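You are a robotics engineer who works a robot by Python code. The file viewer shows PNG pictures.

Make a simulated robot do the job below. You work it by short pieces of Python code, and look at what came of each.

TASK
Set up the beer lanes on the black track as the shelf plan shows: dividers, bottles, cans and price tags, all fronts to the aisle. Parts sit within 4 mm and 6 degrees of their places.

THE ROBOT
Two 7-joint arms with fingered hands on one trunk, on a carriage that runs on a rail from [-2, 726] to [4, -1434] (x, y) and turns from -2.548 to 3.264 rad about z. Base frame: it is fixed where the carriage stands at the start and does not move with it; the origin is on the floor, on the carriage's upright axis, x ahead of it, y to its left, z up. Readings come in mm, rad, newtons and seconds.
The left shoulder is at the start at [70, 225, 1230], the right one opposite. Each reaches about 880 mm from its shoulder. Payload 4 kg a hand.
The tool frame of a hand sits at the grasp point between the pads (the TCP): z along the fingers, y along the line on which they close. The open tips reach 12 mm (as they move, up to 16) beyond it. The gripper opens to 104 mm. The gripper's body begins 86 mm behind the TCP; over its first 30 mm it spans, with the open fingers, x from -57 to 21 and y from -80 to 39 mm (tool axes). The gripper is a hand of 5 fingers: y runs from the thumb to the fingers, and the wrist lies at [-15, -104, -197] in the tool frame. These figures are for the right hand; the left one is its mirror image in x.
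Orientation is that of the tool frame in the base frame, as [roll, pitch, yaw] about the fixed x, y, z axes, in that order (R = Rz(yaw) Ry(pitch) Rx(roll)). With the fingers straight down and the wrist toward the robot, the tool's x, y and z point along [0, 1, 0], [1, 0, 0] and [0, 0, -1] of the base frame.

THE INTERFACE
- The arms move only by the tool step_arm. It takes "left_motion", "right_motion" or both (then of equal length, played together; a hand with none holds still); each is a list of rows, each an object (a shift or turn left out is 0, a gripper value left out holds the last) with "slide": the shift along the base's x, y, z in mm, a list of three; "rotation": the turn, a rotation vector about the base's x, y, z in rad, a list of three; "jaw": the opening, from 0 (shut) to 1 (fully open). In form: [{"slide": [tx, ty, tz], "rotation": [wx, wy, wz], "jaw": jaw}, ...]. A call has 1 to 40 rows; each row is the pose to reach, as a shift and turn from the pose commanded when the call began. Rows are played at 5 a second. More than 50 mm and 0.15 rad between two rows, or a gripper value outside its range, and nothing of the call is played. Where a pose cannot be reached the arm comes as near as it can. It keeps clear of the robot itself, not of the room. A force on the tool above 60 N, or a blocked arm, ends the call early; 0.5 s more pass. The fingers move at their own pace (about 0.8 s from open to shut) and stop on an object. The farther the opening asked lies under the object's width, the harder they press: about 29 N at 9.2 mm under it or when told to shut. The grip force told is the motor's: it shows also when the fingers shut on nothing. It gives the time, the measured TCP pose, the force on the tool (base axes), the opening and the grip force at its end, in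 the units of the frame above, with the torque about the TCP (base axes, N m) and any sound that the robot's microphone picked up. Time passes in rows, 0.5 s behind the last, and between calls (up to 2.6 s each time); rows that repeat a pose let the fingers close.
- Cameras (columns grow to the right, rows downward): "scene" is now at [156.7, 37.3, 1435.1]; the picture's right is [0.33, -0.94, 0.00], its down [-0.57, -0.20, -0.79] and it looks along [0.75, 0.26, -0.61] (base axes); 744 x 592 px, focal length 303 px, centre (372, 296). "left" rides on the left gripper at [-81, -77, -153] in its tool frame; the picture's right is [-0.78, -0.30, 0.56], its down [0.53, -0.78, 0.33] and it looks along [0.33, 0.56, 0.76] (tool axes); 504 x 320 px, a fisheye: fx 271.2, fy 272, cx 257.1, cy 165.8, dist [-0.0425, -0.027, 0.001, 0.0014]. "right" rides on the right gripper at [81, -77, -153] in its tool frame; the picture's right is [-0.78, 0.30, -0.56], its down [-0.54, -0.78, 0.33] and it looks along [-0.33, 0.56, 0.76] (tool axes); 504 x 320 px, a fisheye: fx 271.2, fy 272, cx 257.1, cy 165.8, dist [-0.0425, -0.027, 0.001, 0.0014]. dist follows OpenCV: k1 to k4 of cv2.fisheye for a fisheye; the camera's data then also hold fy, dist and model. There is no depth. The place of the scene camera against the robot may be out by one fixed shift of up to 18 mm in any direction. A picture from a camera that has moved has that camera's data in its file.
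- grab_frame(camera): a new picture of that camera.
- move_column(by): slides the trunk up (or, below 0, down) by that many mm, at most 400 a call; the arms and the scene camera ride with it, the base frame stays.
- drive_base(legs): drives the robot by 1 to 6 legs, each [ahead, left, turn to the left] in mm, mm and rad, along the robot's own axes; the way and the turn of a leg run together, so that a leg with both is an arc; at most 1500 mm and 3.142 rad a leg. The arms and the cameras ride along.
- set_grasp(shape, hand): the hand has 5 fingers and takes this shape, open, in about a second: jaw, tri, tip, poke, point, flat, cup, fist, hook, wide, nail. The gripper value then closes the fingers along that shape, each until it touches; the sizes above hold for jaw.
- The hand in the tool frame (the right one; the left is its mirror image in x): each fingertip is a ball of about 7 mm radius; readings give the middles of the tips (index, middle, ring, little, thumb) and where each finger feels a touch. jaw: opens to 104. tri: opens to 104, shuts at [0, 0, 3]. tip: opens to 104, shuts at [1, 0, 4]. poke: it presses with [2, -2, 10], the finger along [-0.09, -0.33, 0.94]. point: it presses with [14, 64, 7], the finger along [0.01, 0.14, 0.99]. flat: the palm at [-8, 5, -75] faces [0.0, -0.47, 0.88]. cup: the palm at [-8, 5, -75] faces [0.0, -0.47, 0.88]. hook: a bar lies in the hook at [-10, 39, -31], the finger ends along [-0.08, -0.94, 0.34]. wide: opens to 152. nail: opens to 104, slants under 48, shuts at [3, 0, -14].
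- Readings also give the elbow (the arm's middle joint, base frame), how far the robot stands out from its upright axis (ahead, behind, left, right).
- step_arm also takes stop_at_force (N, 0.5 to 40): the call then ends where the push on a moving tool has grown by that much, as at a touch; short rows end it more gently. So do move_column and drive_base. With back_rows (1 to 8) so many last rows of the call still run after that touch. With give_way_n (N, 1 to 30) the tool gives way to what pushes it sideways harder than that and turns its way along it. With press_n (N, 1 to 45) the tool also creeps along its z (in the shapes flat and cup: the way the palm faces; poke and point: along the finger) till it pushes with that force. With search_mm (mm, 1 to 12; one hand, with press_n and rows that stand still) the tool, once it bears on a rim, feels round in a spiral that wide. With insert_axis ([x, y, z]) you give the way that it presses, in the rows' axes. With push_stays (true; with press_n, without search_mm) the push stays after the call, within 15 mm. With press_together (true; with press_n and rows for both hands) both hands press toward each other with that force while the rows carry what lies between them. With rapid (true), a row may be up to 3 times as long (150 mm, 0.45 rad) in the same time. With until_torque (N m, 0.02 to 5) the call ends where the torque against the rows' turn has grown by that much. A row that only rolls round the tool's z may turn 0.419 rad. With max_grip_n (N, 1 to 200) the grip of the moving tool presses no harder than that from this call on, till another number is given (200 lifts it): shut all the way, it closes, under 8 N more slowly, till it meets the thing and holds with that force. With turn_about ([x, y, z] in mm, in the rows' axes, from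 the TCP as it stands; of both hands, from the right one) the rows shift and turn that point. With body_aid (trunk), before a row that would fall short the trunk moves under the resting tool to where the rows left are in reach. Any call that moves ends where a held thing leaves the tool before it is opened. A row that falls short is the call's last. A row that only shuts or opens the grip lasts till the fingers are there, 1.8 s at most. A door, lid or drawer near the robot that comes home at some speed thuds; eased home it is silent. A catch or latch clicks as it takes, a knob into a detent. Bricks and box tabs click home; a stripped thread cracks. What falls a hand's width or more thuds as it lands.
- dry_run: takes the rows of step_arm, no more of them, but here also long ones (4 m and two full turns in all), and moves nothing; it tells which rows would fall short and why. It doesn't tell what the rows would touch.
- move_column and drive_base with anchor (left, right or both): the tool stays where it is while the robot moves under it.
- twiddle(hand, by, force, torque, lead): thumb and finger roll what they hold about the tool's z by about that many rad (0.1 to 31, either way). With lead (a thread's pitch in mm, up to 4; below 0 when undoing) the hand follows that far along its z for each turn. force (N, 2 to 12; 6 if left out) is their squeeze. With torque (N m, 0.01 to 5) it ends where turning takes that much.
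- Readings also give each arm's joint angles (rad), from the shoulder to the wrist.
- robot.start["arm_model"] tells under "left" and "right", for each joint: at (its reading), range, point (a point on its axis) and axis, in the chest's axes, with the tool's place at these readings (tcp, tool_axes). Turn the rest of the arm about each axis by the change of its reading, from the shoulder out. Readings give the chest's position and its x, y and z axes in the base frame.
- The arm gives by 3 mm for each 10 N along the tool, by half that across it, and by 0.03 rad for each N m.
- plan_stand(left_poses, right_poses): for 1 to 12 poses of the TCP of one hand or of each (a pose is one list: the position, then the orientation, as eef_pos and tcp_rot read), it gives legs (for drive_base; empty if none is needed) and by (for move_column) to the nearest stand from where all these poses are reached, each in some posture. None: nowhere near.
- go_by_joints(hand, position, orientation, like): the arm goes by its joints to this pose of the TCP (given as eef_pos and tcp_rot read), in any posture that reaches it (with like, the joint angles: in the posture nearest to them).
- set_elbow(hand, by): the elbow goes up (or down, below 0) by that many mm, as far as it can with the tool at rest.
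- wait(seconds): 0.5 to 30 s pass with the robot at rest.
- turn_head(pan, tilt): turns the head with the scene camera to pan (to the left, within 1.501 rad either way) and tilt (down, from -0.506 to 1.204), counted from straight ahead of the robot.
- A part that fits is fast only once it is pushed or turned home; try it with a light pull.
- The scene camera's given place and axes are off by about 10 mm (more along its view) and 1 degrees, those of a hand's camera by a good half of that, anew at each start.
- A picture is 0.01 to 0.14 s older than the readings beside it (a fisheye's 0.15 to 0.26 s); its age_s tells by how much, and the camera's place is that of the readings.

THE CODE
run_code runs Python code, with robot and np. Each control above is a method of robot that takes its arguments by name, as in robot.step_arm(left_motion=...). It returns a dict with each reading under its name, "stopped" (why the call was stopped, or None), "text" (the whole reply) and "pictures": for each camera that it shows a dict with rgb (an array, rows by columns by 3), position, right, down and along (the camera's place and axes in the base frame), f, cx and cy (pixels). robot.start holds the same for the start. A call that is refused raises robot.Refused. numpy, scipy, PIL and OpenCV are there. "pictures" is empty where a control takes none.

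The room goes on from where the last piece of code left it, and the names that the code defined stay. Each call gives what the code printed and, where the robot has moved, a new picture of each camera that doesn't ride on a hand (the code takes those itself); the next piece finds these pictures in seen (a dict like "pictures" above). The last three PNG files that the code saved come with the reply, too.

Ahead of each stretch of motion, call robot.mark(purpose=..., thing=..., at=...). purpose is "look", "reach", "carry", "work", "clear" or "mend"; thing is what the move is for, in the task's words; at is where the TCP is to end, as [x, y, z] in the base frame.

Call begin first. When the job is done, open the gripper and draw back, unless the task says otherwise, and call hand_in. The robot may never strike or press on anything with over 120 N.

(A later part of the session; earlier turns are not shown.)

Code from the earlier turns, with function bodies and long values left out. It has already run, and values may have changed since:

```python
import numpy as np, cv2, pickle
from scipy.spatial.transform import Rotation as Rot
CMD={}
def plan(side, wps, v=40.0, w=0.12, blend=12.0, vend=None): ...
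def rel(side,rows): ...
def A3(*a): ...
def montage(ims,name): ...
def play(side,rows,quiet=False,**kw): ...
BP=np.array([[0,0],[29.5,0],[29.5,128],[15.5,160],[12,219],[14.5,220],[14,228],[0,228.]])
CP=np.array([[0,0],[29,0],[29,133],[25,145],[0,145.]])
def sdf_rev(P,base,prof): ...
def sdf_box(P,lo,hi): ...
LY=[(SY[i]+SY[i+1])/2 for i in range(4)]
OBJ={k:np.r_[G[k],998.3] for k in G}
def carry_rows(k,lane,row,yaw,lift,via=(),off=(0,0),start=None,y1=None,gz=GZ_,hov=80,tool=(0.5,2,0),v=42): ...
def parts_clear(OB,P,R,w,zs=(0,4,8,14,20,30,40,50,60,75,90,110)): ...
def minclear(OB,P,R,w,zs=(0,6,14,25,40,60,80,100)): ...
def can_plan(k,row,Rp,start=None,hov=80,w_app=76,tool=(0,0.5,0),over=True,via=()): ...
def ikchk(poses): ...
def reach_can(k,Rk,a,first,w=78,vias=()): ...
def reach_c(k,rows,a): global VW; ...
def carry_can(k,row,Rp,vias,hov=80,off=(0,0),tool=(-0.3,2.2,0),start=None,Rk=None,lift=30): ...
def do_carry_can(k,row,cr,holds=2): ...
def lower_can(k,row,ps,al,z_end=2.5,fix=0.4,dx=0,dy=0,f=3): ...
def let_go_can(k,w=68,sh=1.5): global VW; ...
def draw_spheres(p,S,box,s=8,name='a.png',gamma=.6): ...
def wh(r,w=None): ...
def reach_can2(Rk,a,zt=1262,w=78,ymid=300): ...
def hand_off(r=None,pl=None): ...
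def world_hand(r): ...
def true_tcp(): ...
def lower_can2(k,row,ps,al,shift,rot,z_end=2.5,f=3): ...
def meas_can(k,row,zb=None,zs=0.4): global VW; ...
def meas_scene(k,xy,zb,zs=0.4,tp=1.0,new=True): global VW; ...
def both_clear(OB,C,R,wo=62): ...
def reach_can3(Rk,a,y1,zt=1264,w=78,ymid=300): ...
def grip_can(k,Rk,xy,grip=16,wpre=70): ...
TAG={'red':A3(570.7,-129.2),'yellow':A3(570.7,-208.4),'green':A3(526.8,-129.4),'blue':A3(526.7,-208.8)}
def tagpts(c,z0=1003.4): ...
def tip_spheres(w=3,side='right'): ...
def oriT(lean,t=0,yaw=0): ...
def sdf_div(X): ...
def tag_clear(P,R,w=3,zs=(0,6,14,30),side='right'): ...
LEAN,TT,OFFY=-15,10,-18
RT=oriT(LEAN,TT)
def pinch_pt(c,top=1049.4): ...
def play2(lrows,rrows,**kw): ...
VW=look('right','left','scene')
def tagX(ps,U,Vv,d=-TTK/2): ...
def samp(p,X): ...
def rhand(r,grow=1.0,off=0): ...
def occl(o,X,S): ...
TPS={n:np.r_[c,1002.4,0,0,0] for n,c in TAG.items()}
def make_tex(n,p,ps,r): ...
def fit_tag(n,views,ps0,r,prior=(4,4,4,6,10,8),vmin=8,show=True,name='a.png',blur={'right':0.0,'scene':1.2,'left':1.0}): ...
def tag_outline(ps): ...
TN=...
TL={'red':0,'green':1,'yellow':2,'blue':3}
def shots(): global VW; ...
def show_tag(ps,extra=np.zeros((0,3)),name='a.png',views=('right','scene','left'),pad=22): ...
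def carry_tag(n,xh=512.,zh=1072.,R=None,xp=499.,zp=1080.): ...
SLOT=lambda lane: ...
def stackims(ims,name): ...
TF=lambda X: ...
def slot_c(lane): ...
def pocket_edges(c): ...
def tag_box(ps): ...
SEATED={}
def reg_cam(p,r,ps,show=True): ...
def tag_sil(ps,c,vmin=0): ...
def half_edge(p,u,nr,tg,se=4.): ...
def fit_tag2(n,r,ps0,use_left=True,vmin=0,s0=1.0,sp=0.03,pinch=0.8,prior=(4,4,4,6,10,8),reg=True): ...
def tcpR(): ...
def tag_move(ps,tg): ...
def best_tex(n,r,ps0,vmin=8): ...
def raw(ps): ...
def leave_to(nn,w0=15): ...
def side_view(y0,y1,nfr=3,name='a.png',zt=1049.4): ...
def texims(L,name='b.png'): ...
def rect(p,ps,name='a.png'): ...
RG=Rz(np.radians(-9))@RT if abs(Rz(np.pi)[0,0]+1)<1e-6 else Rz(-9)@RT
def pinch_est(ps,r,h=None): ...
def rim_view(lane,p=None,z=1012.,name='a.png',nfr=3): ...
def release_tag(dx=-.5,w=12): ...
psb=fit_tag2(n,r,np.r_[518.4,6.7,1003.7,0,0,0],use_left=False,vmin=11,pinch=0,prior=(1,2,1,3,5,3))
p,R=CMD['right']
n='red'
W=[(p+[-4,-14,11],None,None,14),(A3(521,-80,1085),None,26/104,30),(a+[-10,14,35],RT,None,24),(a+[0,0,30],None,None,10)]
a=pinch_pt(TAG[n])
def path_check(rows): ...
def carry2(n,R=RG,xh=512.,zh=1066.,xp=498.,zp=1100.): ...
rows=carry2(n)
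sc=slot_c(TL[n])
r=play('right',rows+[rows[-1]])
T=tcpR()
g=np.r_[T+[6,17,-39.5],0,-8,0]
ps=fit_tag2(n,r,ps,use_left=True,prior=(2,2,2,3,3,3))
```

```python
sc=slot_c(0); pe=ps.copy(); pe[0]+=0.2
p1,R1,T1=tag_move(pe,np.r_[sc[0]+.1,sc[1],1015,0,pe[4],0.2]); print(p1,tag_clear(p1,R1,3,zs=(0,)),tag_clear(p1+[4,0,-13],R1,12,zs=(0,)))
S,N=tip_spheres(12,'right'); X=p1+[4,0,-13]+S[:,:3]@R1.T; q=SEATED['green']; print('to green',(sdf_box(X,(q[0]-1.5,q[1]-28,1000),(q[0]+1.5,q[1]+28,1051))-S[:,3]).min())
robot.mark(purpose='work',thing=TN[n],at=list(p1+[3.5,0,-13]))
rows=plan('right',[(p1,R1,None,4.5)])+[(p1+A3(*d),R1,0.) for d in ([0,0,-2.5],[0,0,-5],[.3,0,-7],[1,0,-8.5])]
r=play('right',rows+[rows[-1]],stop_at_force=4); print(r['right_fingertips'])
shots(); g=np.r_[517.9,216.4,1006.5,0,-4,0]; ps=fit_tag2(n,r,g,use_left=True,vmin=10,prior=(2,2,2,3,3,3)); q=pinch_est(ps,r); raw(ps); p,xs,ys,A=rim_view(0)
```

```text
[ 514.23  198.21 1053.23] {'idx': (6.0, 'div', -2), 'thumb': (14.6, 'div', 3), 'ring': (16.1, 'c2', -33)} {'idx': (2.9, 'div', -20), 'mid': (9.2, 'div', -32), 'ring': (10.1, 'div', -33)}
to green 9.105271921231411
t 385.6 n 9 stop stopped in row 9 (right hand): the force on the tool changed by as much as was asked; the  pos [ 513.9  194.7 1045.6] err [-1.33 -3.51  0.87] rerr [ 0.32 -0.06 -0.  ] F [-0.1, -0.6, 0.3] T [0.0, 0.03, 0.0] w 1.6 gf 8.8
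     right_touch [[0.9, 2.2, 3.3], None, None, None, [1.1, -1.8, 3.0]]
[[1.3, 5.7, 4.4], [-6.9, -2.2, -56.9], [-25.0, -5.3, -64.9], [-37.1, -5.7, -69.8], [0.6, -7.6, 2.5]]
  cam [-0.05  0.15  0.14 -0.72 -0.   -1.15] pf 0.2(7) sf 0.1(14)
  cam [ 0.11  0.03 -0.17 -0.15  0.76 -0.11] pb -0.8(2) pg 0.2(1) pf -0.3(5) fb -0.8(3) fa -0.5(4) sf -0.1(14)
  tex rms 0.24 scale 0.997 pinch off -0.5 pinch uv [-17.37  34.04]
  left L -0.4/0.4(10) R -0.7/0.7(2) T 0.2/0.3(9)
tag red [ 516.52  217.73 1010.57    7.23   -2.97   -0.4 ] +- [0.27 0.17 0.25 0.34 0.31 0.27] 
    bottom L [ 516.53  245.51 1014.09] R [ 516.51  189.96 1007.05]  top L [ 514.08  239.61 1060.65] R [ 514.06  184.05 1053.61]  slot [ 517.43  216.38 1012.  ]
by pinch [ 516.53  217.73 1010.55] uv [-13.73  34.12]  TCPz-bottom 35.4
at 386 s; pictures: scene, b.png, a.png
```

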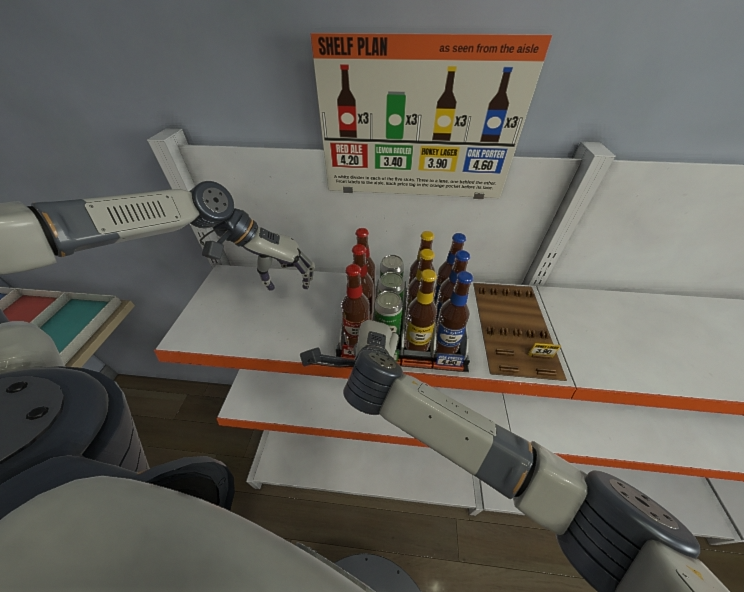

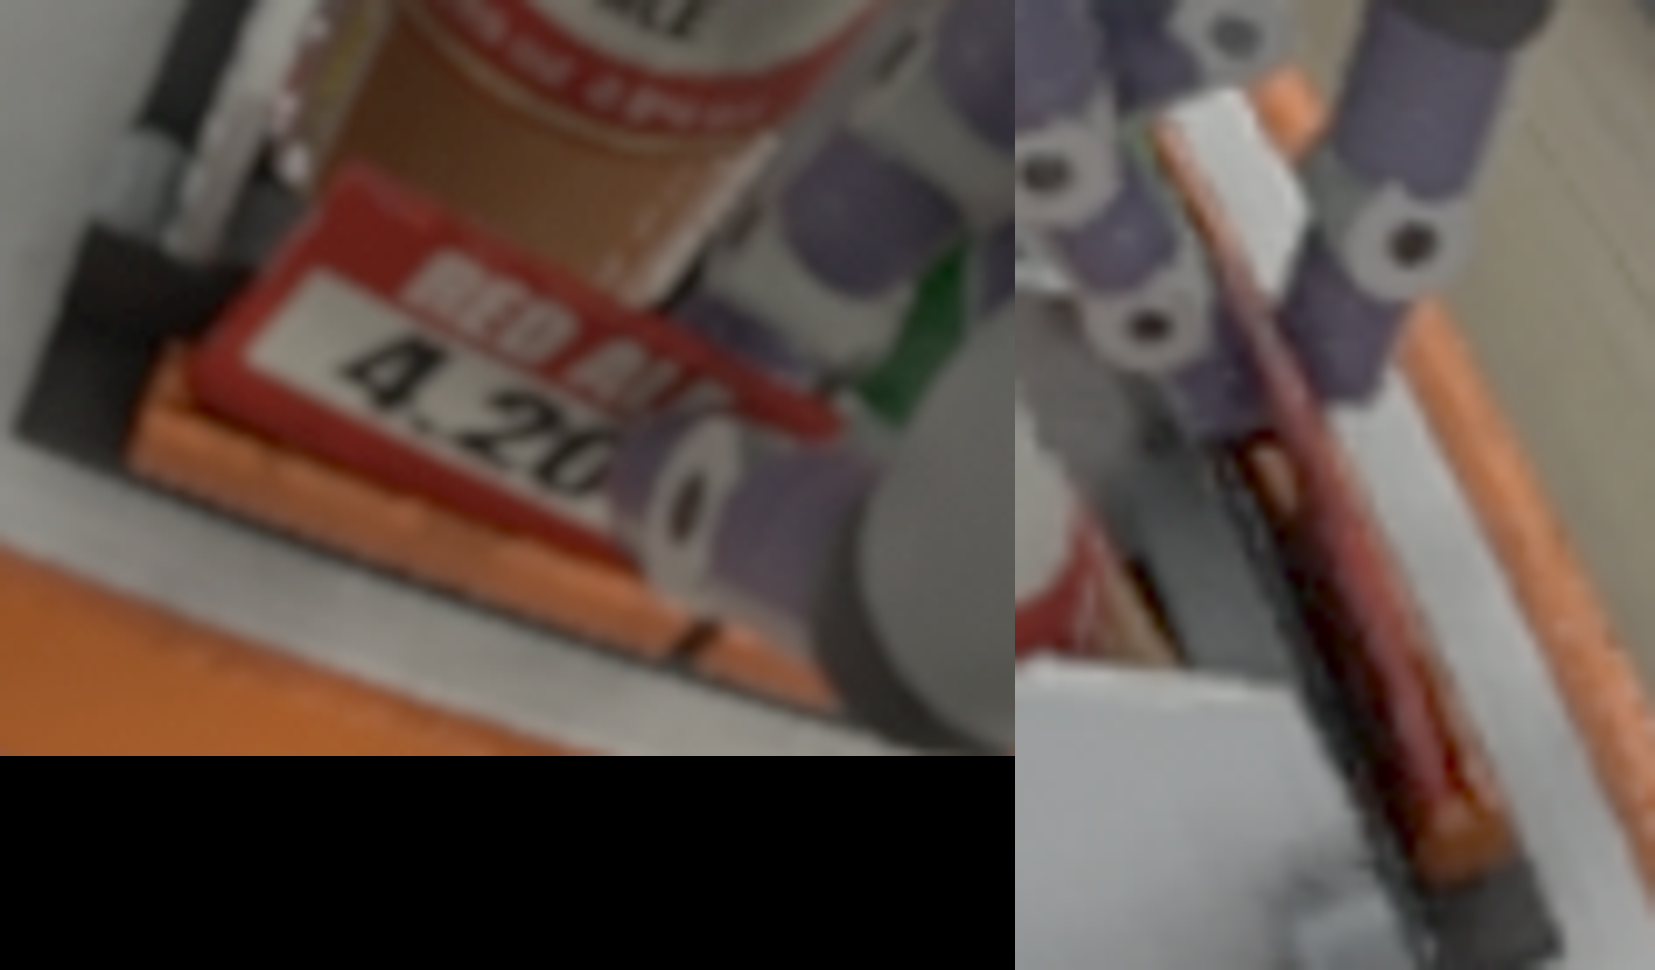

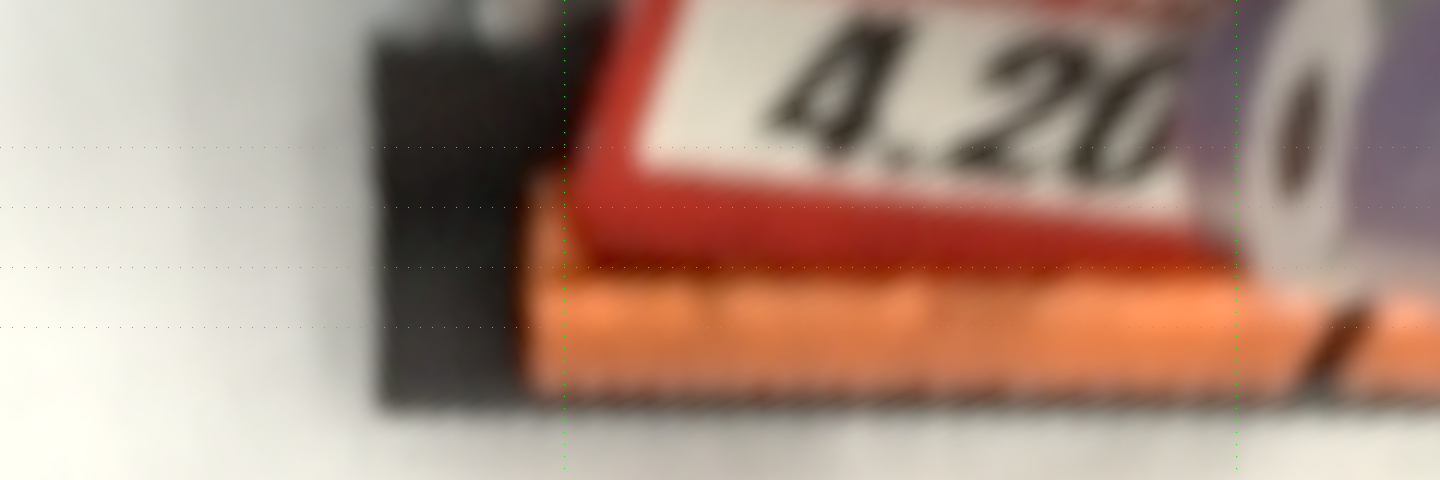

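```python
print(CMD['right'][0],tcpR())
tgs=[[517.2,216.2,1012.3,4.5,-3.2,0],[517.5,215.7,1012,2,-3.4,0],[517.6,215.6,1010.5,0,-3.5,0],[517.7,215.6,1008.5,0,-3.5,0]]
rows=[]
for tg in tgs:
    p1,R1,T1=tag_move(ps,np.array(tg,float)); rows.append((p1,R1,0.)); print(p1,tag_clear(T1,R1,3,zs=(0,)))
print(tag_clear(T1+[3,0,-6],R1,12,zs=(0,)))
robot.mark(purpose='mend',thing=TN[n],at=list(p1))
r=play('right',rows+[rows[-1]],stop_at_force=4); print(r['right_fingertips'])
shots(); ps=fit_tag2(n,r,np.array(tgs[-1],float),use_left=True,vmin=9,prior=(2,2,2,3,3,3)); q=pinch_est(ps,r); raw(ps); p,xs,ys,A=rim_view(0)
```

```text
[ 514.66  198.21 1045.95] [ 514.16  194.59 1045.4 ]
[ 515.3   198.35 1048.74] {'idx': (2.5, 'div', -5), 'thumb': (14.0, 'div', 3), 'ring': (15.0, 'c2', -33)}
[ 515.42  199.44 1049.33] {'idx': (3.9, 'div', -5), 'thumb': (13.8, 'div', 3), 'ring': (15.8, 'c2', -33)}
[ 515.41  200.64 1048.5 ] {'idx': (5.3, 'div', -8), 'thumb': (13.8, 'div', 3), 'ring': (16.8, 'c2', -33)}
[ 515.51  200.64 1046.5 ] {'idx': (5.2, 'div', -11), 'thumb': (13.7, 'div', 3), 'ring': (16.7, 'c2', -33)}
{'idx': (3.8, 'rF', -34), 'mid': (10.8, 'div', -32), 'ring': (13.1, 'div', -33)}
t 386.8 n 5 stop  pos [ 516.2  196.8 1046.9] err [ 0.69 -3.84  0.4 ] rerr [ 0.28 -0.12 -0.18] F [0.0, -3.8, 2.3] T [0.01, 0.0, 0.02] w 1.6 gf 9.0
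     right_touch [[1.1, 2.6, 2.4], None, None, None, [-0.3, -1.8, 3.8]]
[[1.3, 5.7, 4.4], [-6.9, -2.2, -56.9], [-25.0, -5.3, -64.9], [-37.1, -5.7, -69.8], [0.6, -7.6, 2.5]]
  cam [ 0.02  0.07  0.14  0.02  0.22 -1.08] pg 0.1(1) pf 0.1(15) sf 0.1(18)
  cam [ 0.3  -0.   -0.06  0.08  1.26 -0.33] pb -0.9(1) pg 0.3(1) pf -0.3(4) fb -0.6(3) fa -0.4(4) sf -0.1(14)
  tex rms 0.26 scale 0.975 pinch off 1.3 pinch uv [-18.95  31.78]
  left L -0.8/0.8(10) R 0.3/1.1(3) T -0.0/0.6(9)
tag red [ 515.78  218.44 1012.16    3.6    -1.39    0.3 ] +- [0.29 0.19 0.27 0.35 0.34 0.28] 
    bottom L [ 515.6   246.39 1013.92] R [ 515.97  190.5  1010.4 ]  top L [ 514.48  243.43 1060.81] R [ 514.85  187.54 1057.29]  slot [ 517.43  216.38 1012.  ]
by pinch [ 516.31  218.19 1011.4 ] uv [-14.34  32.56]  TCPz-bottom 35.1
at 387 s; pictures: scene, b.png, a.png
```

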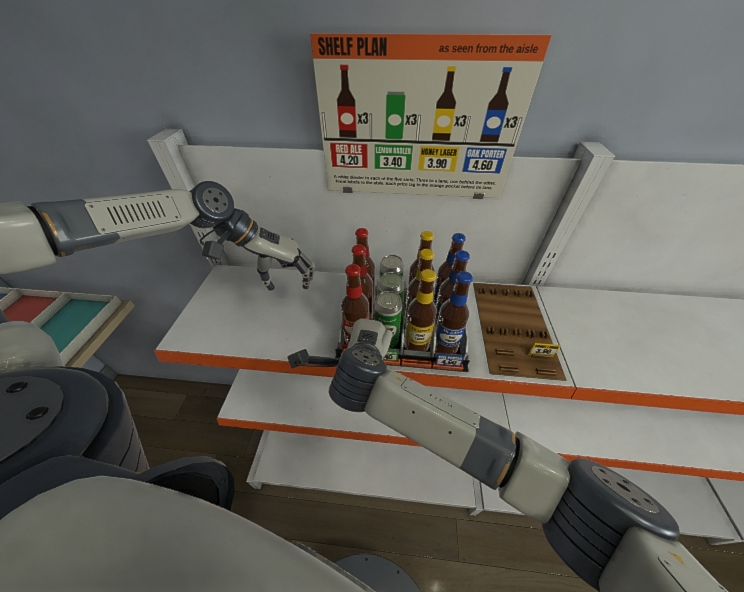

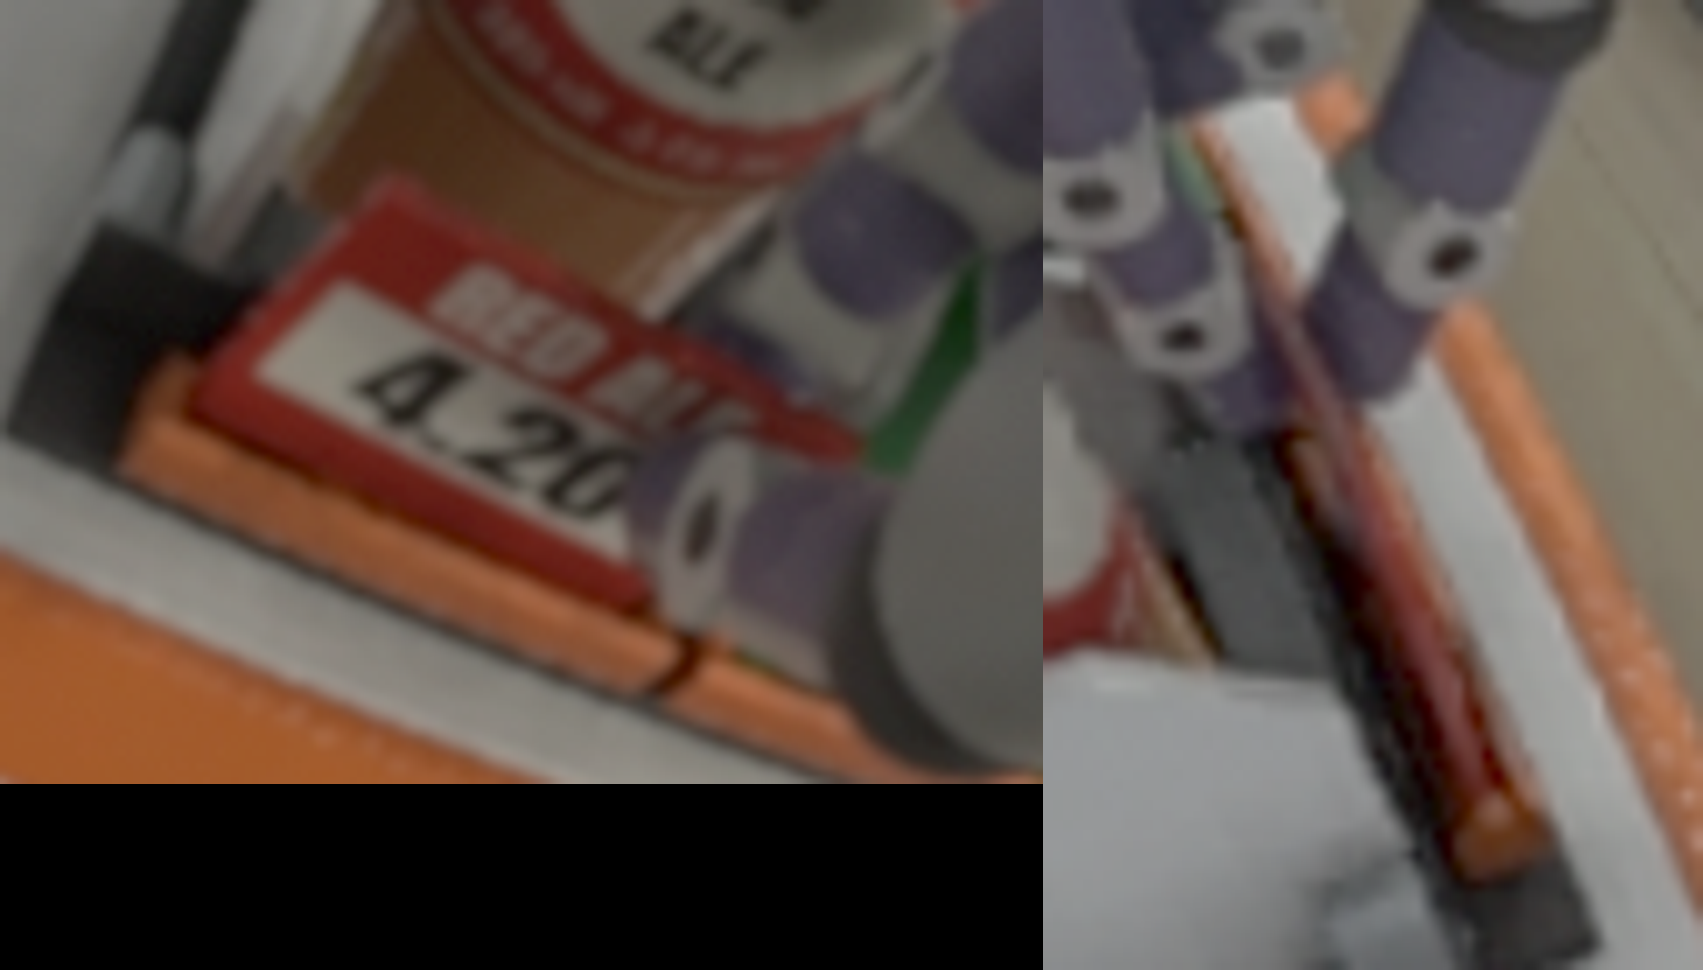

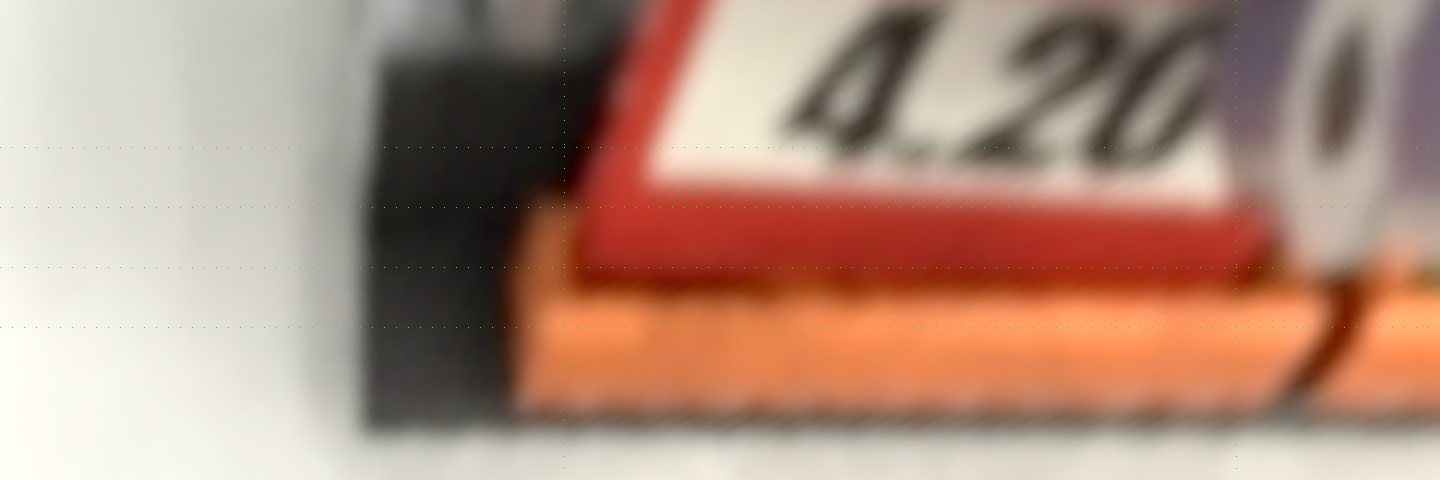

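```python
pe=ps.copy(); pe[0]=516.6; pe[1]+=.4; pe[4]=-2
tg=np.r_[517.4,215.9,1014.2,0.3,-2,0]
p1,R1,T1=tag_move(pe,tg); p0,R0=CMD['right']; print(p1-p0,tag_clear(T1,R1,3,zs=(0,)),tag_clear(T1+[2,0,-11],R1,12,zs=(0,)))
robot.mark(purpose='mend',thing=TN[n],at=list(p1))
Rh=Rot.from_rotvec(Rot.from_matrix(R1@R0.T).as_rotvec()*.3).as_matrix()@R0
rows=[(p0+(p1-p0)*[.5,.8,.8],Rh,0.),(p1,R1,0.),(p1,R1,0.)]
r=play('right',rows); print(r['right_fingertips'])
shots(); ps=fit_tag2(n,r,tg,use_left=True,vmin=0,prior=(2,2,2,3,3,3)); q=pinch_est(ps,r); raw(ps); p,xs,ys,A=rim_view(0); print(p['position'])
```

```text
[ 0.64 -0.94  3.28] {'idx': (3.7, 'div', 4), 'thumb': (11.8, 'div', 3), 'ring': (15.3, 'c2', -33)} {'idx': (2.7, 'rF', -34), 'mid': (9.7, 'div', -32), 'ring': (12.7, 'div', -33)}
t 387.6 n 3 stop  pos [ 516.   197.2 1049.9] err [-0.15 -2.5   0.12] rerr [ 0.26  0.04 -0.11] F [-0.7, 0.3, 0.4] T [0.0, 0.02, -0.03] w 1.6 gf 9.4
     right_touch [[1.1, 1.5, 3.3], None, None, None, [0.8, -2.3, 4.3]]
[[1.3, 5.7, 4.4], [-6.9, -2.2, -56.9], [-25.0, -5.3, -64.9], [-37.1, -5.7, -69.8], [0.7, -7.2, 2.0]]
  cam [-0.03  0.07  0.26  0.16 -0.02 -3.15] pg 0.1(3) pf 0.1(19) sf 0.2(18)
  cam [ 0.18  0.03  0.01  0.1   2.18 -0.08] pb -0.8(1) pg 0.3(1) pf -0.2(5) fb -0.5(3) fa -0.3(2) sf -0.1(14)
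  tex rms 0.28 scale 0.989 pinch off -0.1 pinch uv [-18.45  34.13]
  left L -0.4/0.4(10) R -0.8/0.8(5) T -0.1/0.5(10) B -0.9/0.9(6)
tag red [ 516.44  219.44 1012.02    4.     -0.82    1.3 ] +- [0.2  0.16 0.19 0.32 0.28 0.26] 
    bottom L [ 515.78  247.36 1013.97] R [ 517.1   191.52 1010.06]  top L [ 515.18  244.07 1060.85] R [ 516.51  188.22 1056.94]  slot [ 517.43  216.38 1012.  ]
by pinch [ 516.47  219.42 1011.98] uv [-16.24  35.75]  TCPz-bottom 37.8
[ 402.51  282.56 1177.26]
at 388 s; pictures: scene, b.png, a.png
```

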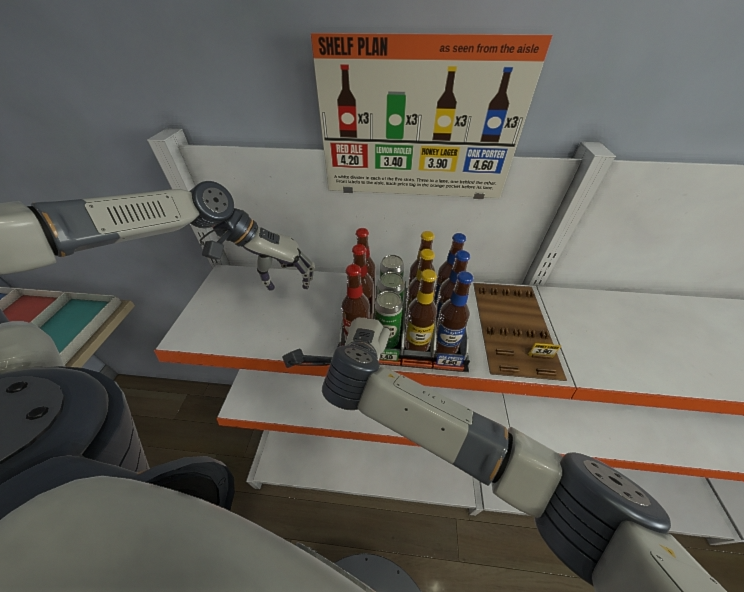

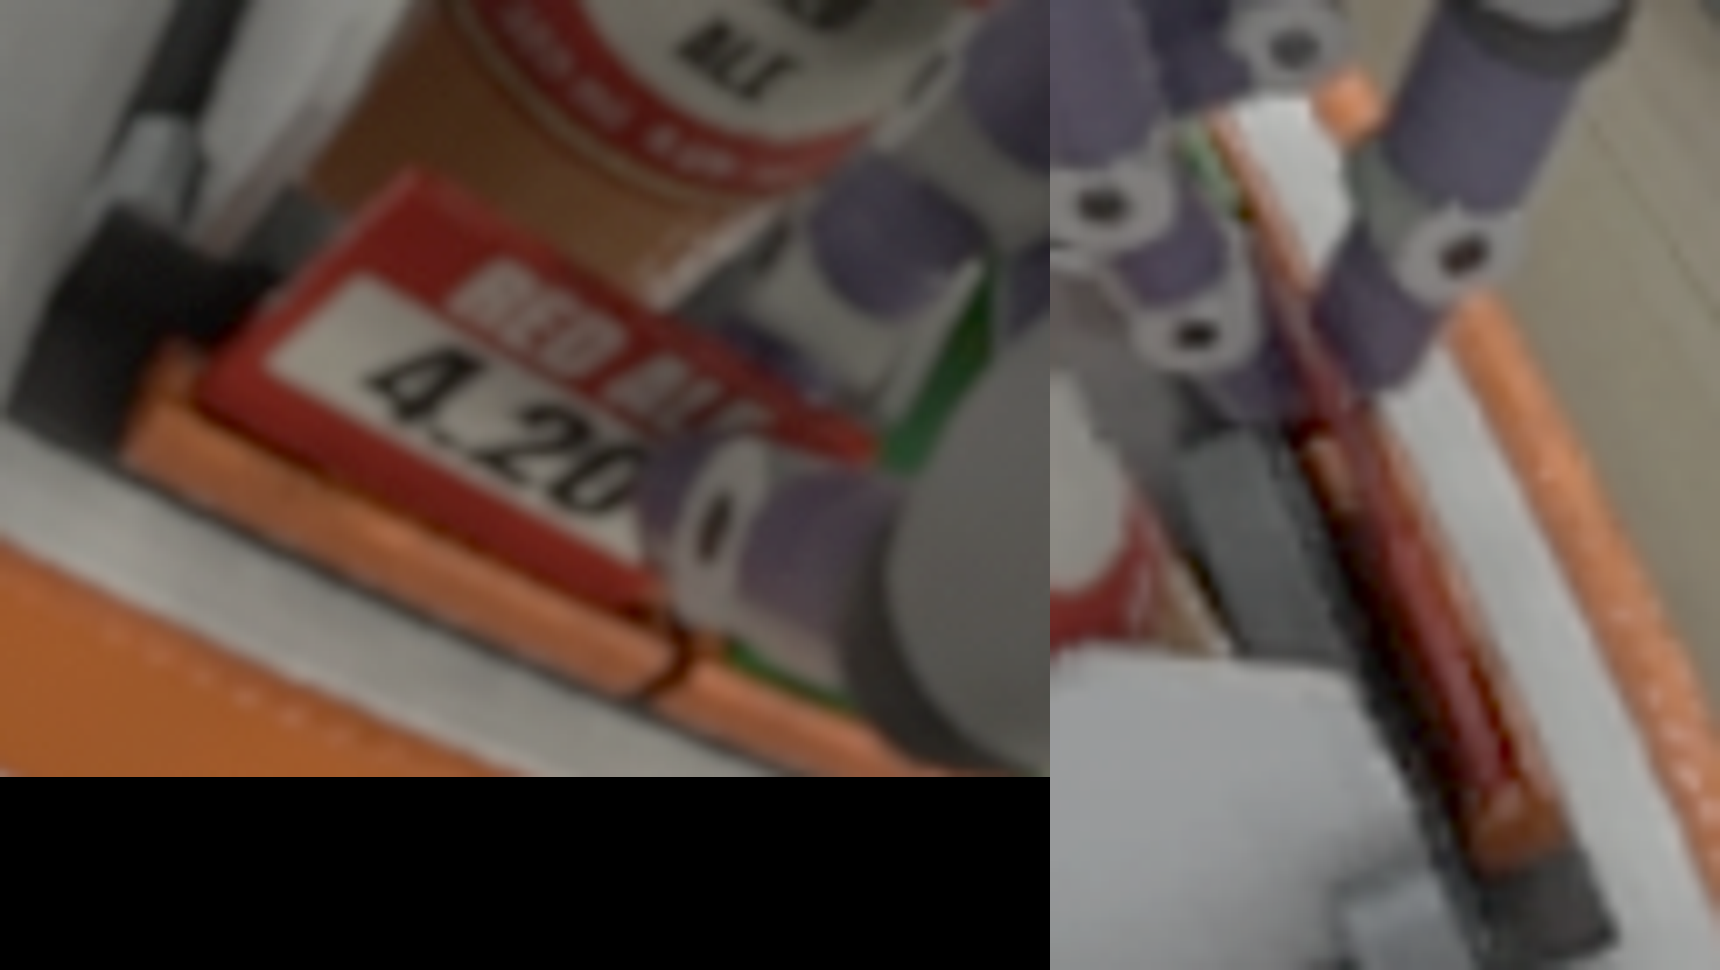

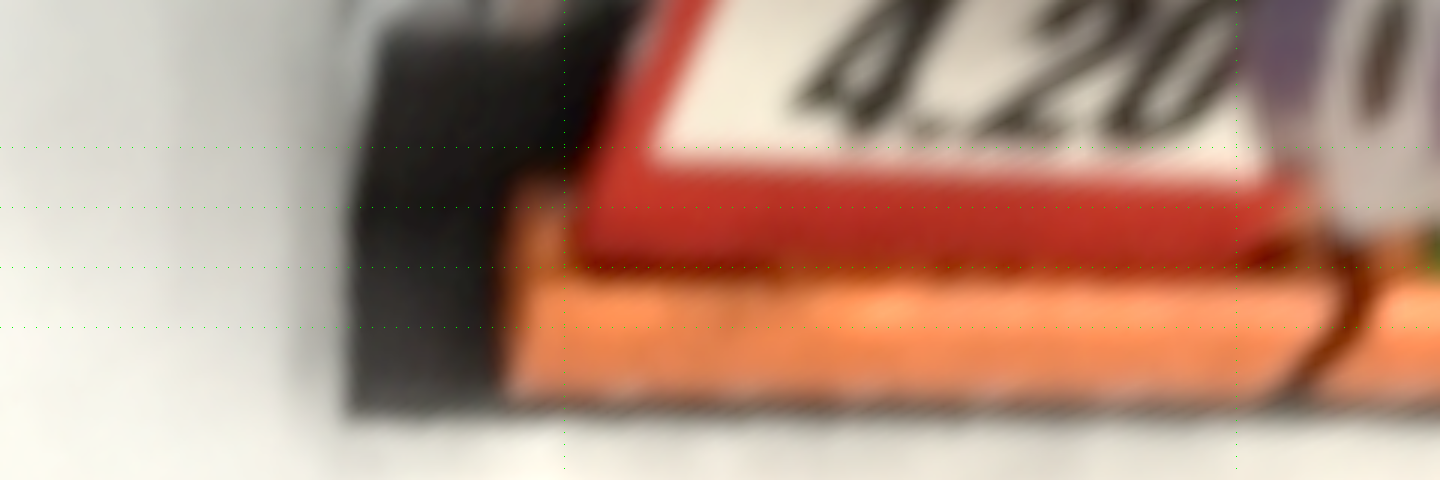

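```python
p0,R0=CMD['right']
robot.mark(purpose='mend',thing=TN[n],at=list(p0+[.6,-2.6,-4]))
rows=[(p0+A3(*d),R0,0.) for d in ([.4,-2,.3],[.6,-2.6,0],[.6,-2.6,-1.5],[.6,-2.6,-3],[.6,-2.4,-4.5])]
r=play('right',rows+[rows[-1]],stop_at_force=3); print(r['right_fingertips'])
shots(); g=np.r_[517.3,216.5,1007.5,3,-1,0]; ps=fit_tag2(n,r,g,use_left=True,vmin=9,prior=(2,2,2,3,3,3)); q=pinch_est(ps,r); raw(ps); p,xs,ys,A=rim_view(0); print(p['position'])
```

```text
t 389.2 n 6 stop  pos [ 516.9  195.3 1044.9] err [ 0.15 -2.   -0.38] rerr [ 0.26  0.04 -0.11] F [-0.8, 0.4, -0.2] T [0.03, 0.03, 0.0] w 1.2 gf 9.1
     right_touch [[1.1, 0.1, 2.3], None, None, None, [1.1, -3.2, 4.3]]
[[1.9, 4.3, 3.8], [-6.9, -2.2, -56.9], [-25.0, -5.3, -64.9], [-37.1, -5.7, -69.8], [1.1, -7.5, 2.5]]
  cam [-0.04  0.11  0.15 -0.08 -0.05 -1.93] pg -0.0(2) pf 0.2(17) sf 0.1(18)
  cam [ 0.26  0.02  0.   -0.02  1.35 -0.22] pb -1.4(2) pg 0.3(1) pf -0.3(9) fb -0.6(3) fa -0.5(4) sf -0.1(14)
  tex rms 0.26 scale 0.972 pinch off 1.3 pinch uv [-18.84  32.62]
  left L -0.2/0.3(10) R 0.9/1.0(2) T -0.0/0.3(10)
tag red [ 515.29  217.14 1008.61    3.49    0.37    0.87] +- [0.26 0.15 0.22 0.31 0.32 0.25] 
    bottom L [ 514.88  245.09 1010.31] R [ 515.71  189.2  1006.91]  top L [ 515.23  242.23 1057.23] R [ 516.06  186.34 1053.82]  slot [ 517.43  216.38 1012.  ]
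by pinch [ 515.72  216.91 1008.  ] uv [-15.94  34.86]  TCPz-bottom 37.3
[ 404.31  279.76 1171.46]
at 389 s; pictures: scene, b.png, a.png
```

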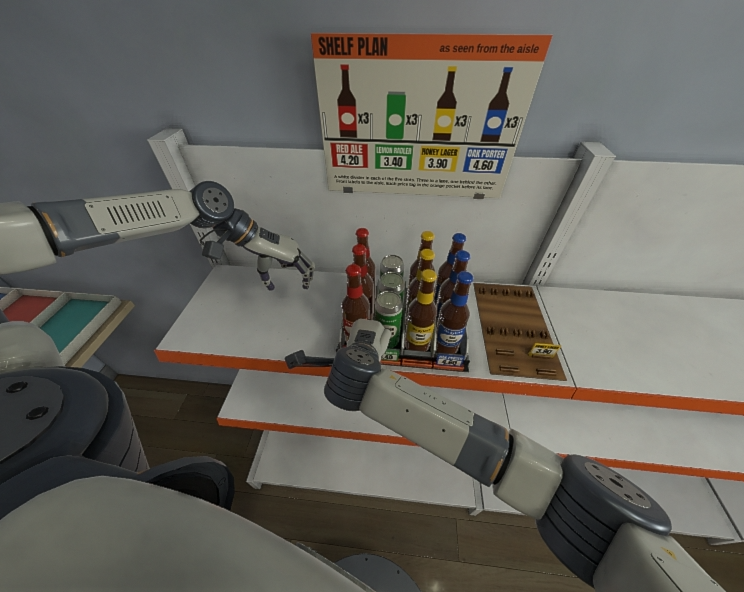

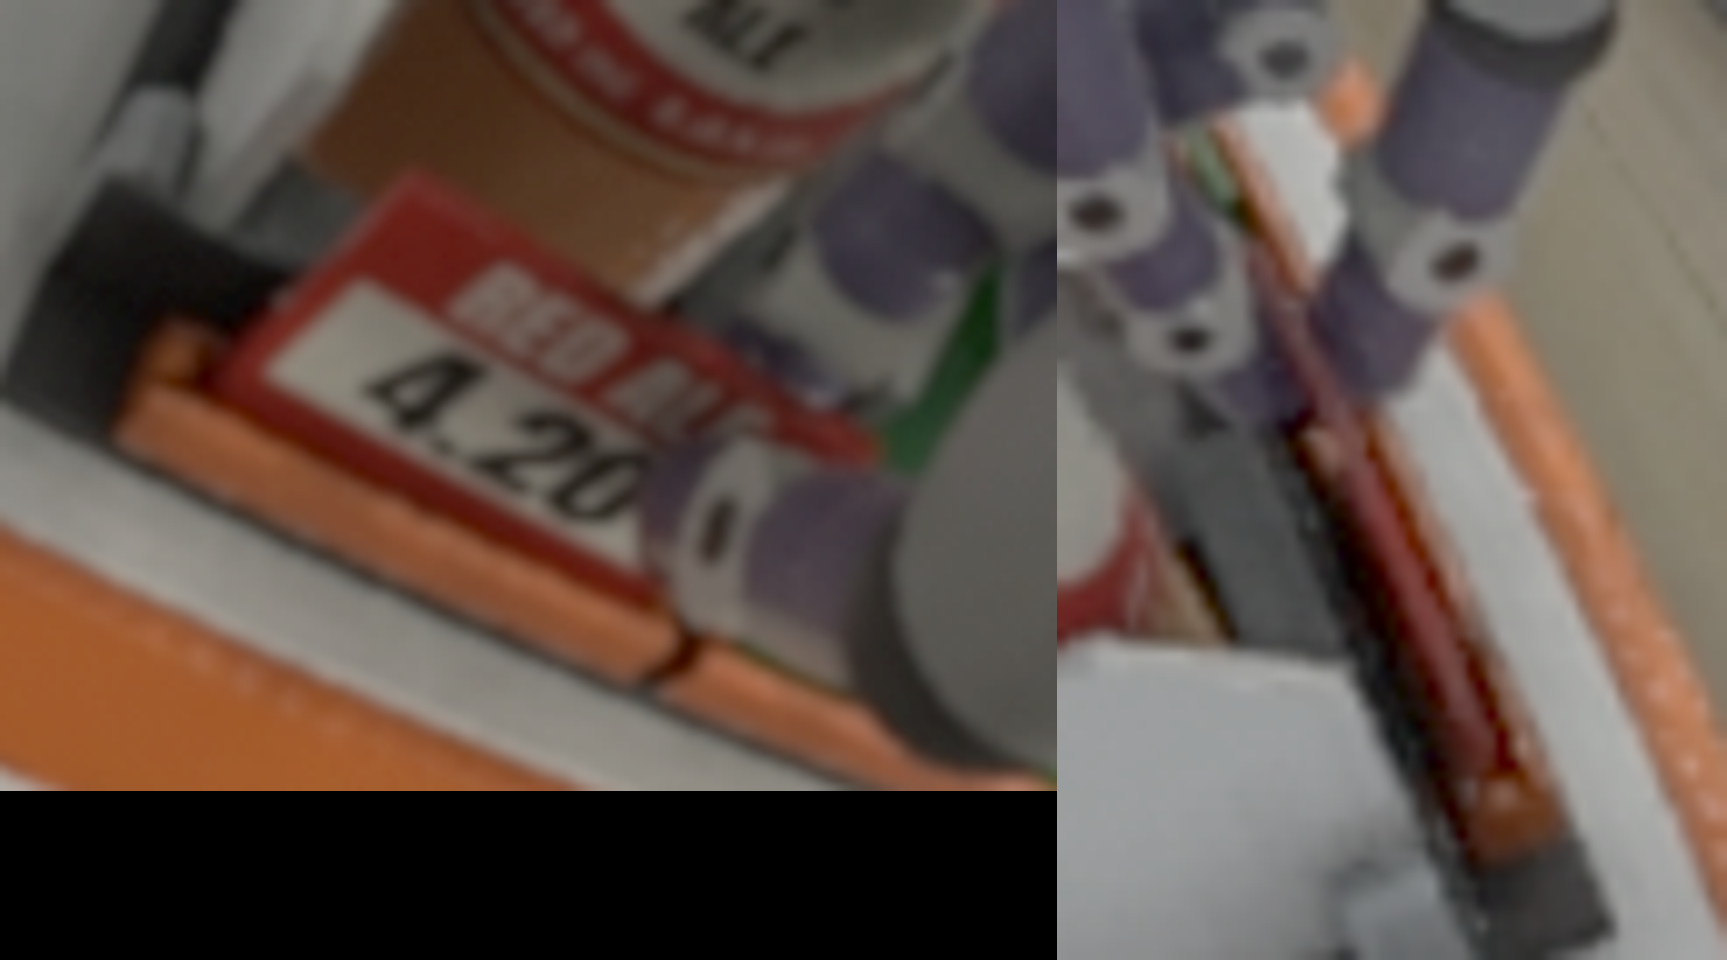

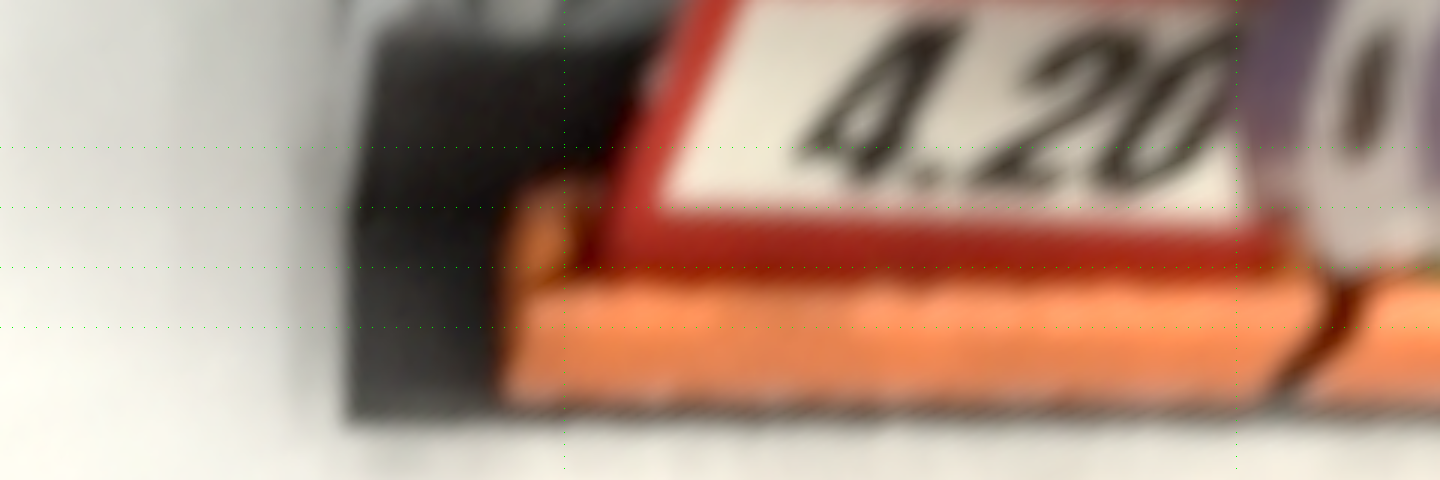

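```python
xs,ys,(A,B)=side_view(140,290,zt=1054.); print(CMD['right'][0],tcpR(),tag_clear(tcpR()+[1,1.5,-4],CMD['right'][1],12,zs=(0,)))
```

```text
cam [ 0.26  0.02 -0.04 -0.04  1.24 -0.3 ] pb -1.5(2) pg 0.3(1) pf -0.1(2) fb -0.7(3) fa -0.3(4) sf -0.0(14)
[ 516.75  197.3  1045.28] [ 517.7   194.78 1043.46] {'idx': (2.5, 'rF', -34), 'mid': (10.6, 'div', -32), 'ring': (13.5, 'div', -33)}
at 389 s; pictures: a.png
```

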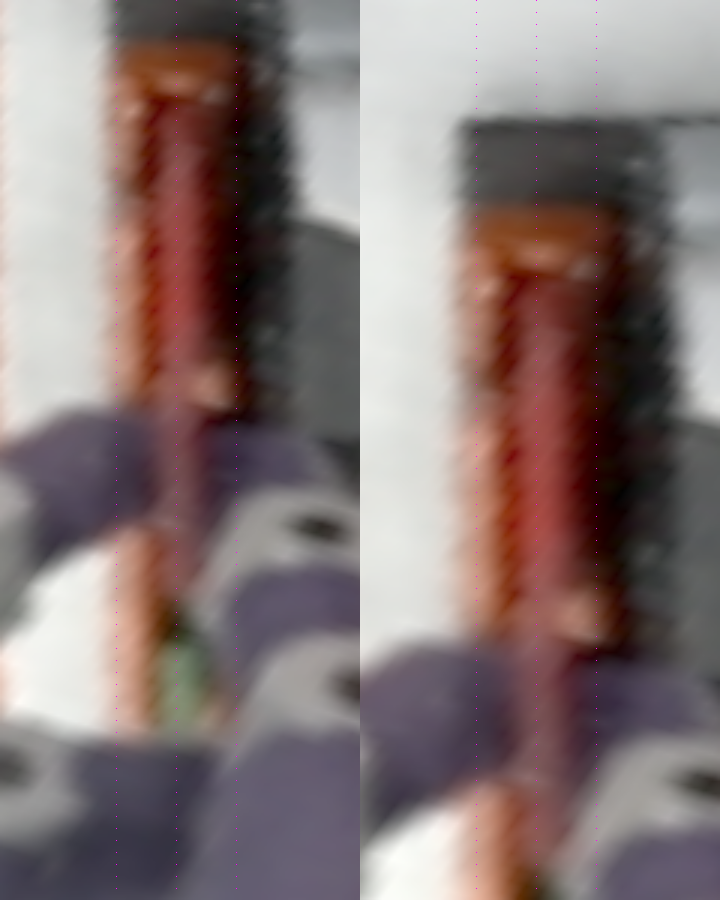

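```python
p0,R0=CMD['right']
robot.mark(purpose='work',thing=TN[n],at=list(p0+[0,1.5,-5]))
rows=[(p0+A3(*d),R0,0.) for d in ([0,.2,-1.5],[0,.6,-3],[0,1.1,-4],[0,1.6,-5])]
r=play('right',rows+[rows[-1]],stop_at_force=5); print(r['right_fingertips'])
shots(); g=np.r_[517.8,216.5,1004,1,0,0]; ps=fit_tag2(n,r,g,use_left=False,vmin=11,prior=(1,2,2,3,3,3)); raw(ps); p,xs,ys,A=rim_view(0); xs,ys,(A,B)=side_view(140,290,zt=1051.,name='c.png')
```

```text
t 390.7 n 5 stop  pos [ 517.   196.7 1041.3] err [ 0.25 -2.2   1.02] rerr [ 0.31 -0.02 -0.17] F [-0.3, -1.1, 3.0] T [0.0, 0.01, -0.03] w 1.2 gf 9.3
     right_touch [[0.7, 1.1, 1.8], None, None, None, [1.2, -1.8, 3.9]]
[[1.3, 6.2, 4.0], [-6.9, -2.2, -56.9], [-25.0, -5.3, -64.9], [-37.1, -5.7, -69.8], [-0.3, -7.1, 2.7]]
  cam [ 0.02  0.06  0.19  0.37  0.17 -1.77] pg 0.1(1) pf 0.1(16) sf 0.1(17)
  tex rms 0.23 scale 0.995 pinch off -0.0 pinch uv [-18.64  34.66]
tag red [ 517.49  215.91 1002.8     0.43    0.35    0.3 ] +- [0.55 0.33 0.66 0.37 0.39 0.37] 
    bottom L [ 517.34  243.91 1003.01] R [ 517.63  187.91 1002.59]  top L [ 517.63  243.56 1050.01] R [ 517.92  187.56 1049.59]  slot [ 517.43  216.38 1012.  ]
  cam [-0.02 -0.   -0.02 -0.05  0.    0.27] pb -1.0(1) pf -0.3(8) fb -0.7(2) fa -0.6(4) sf -0.1(13)
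at 391 s; pictures: scene, b.png, a.png, c.png
```

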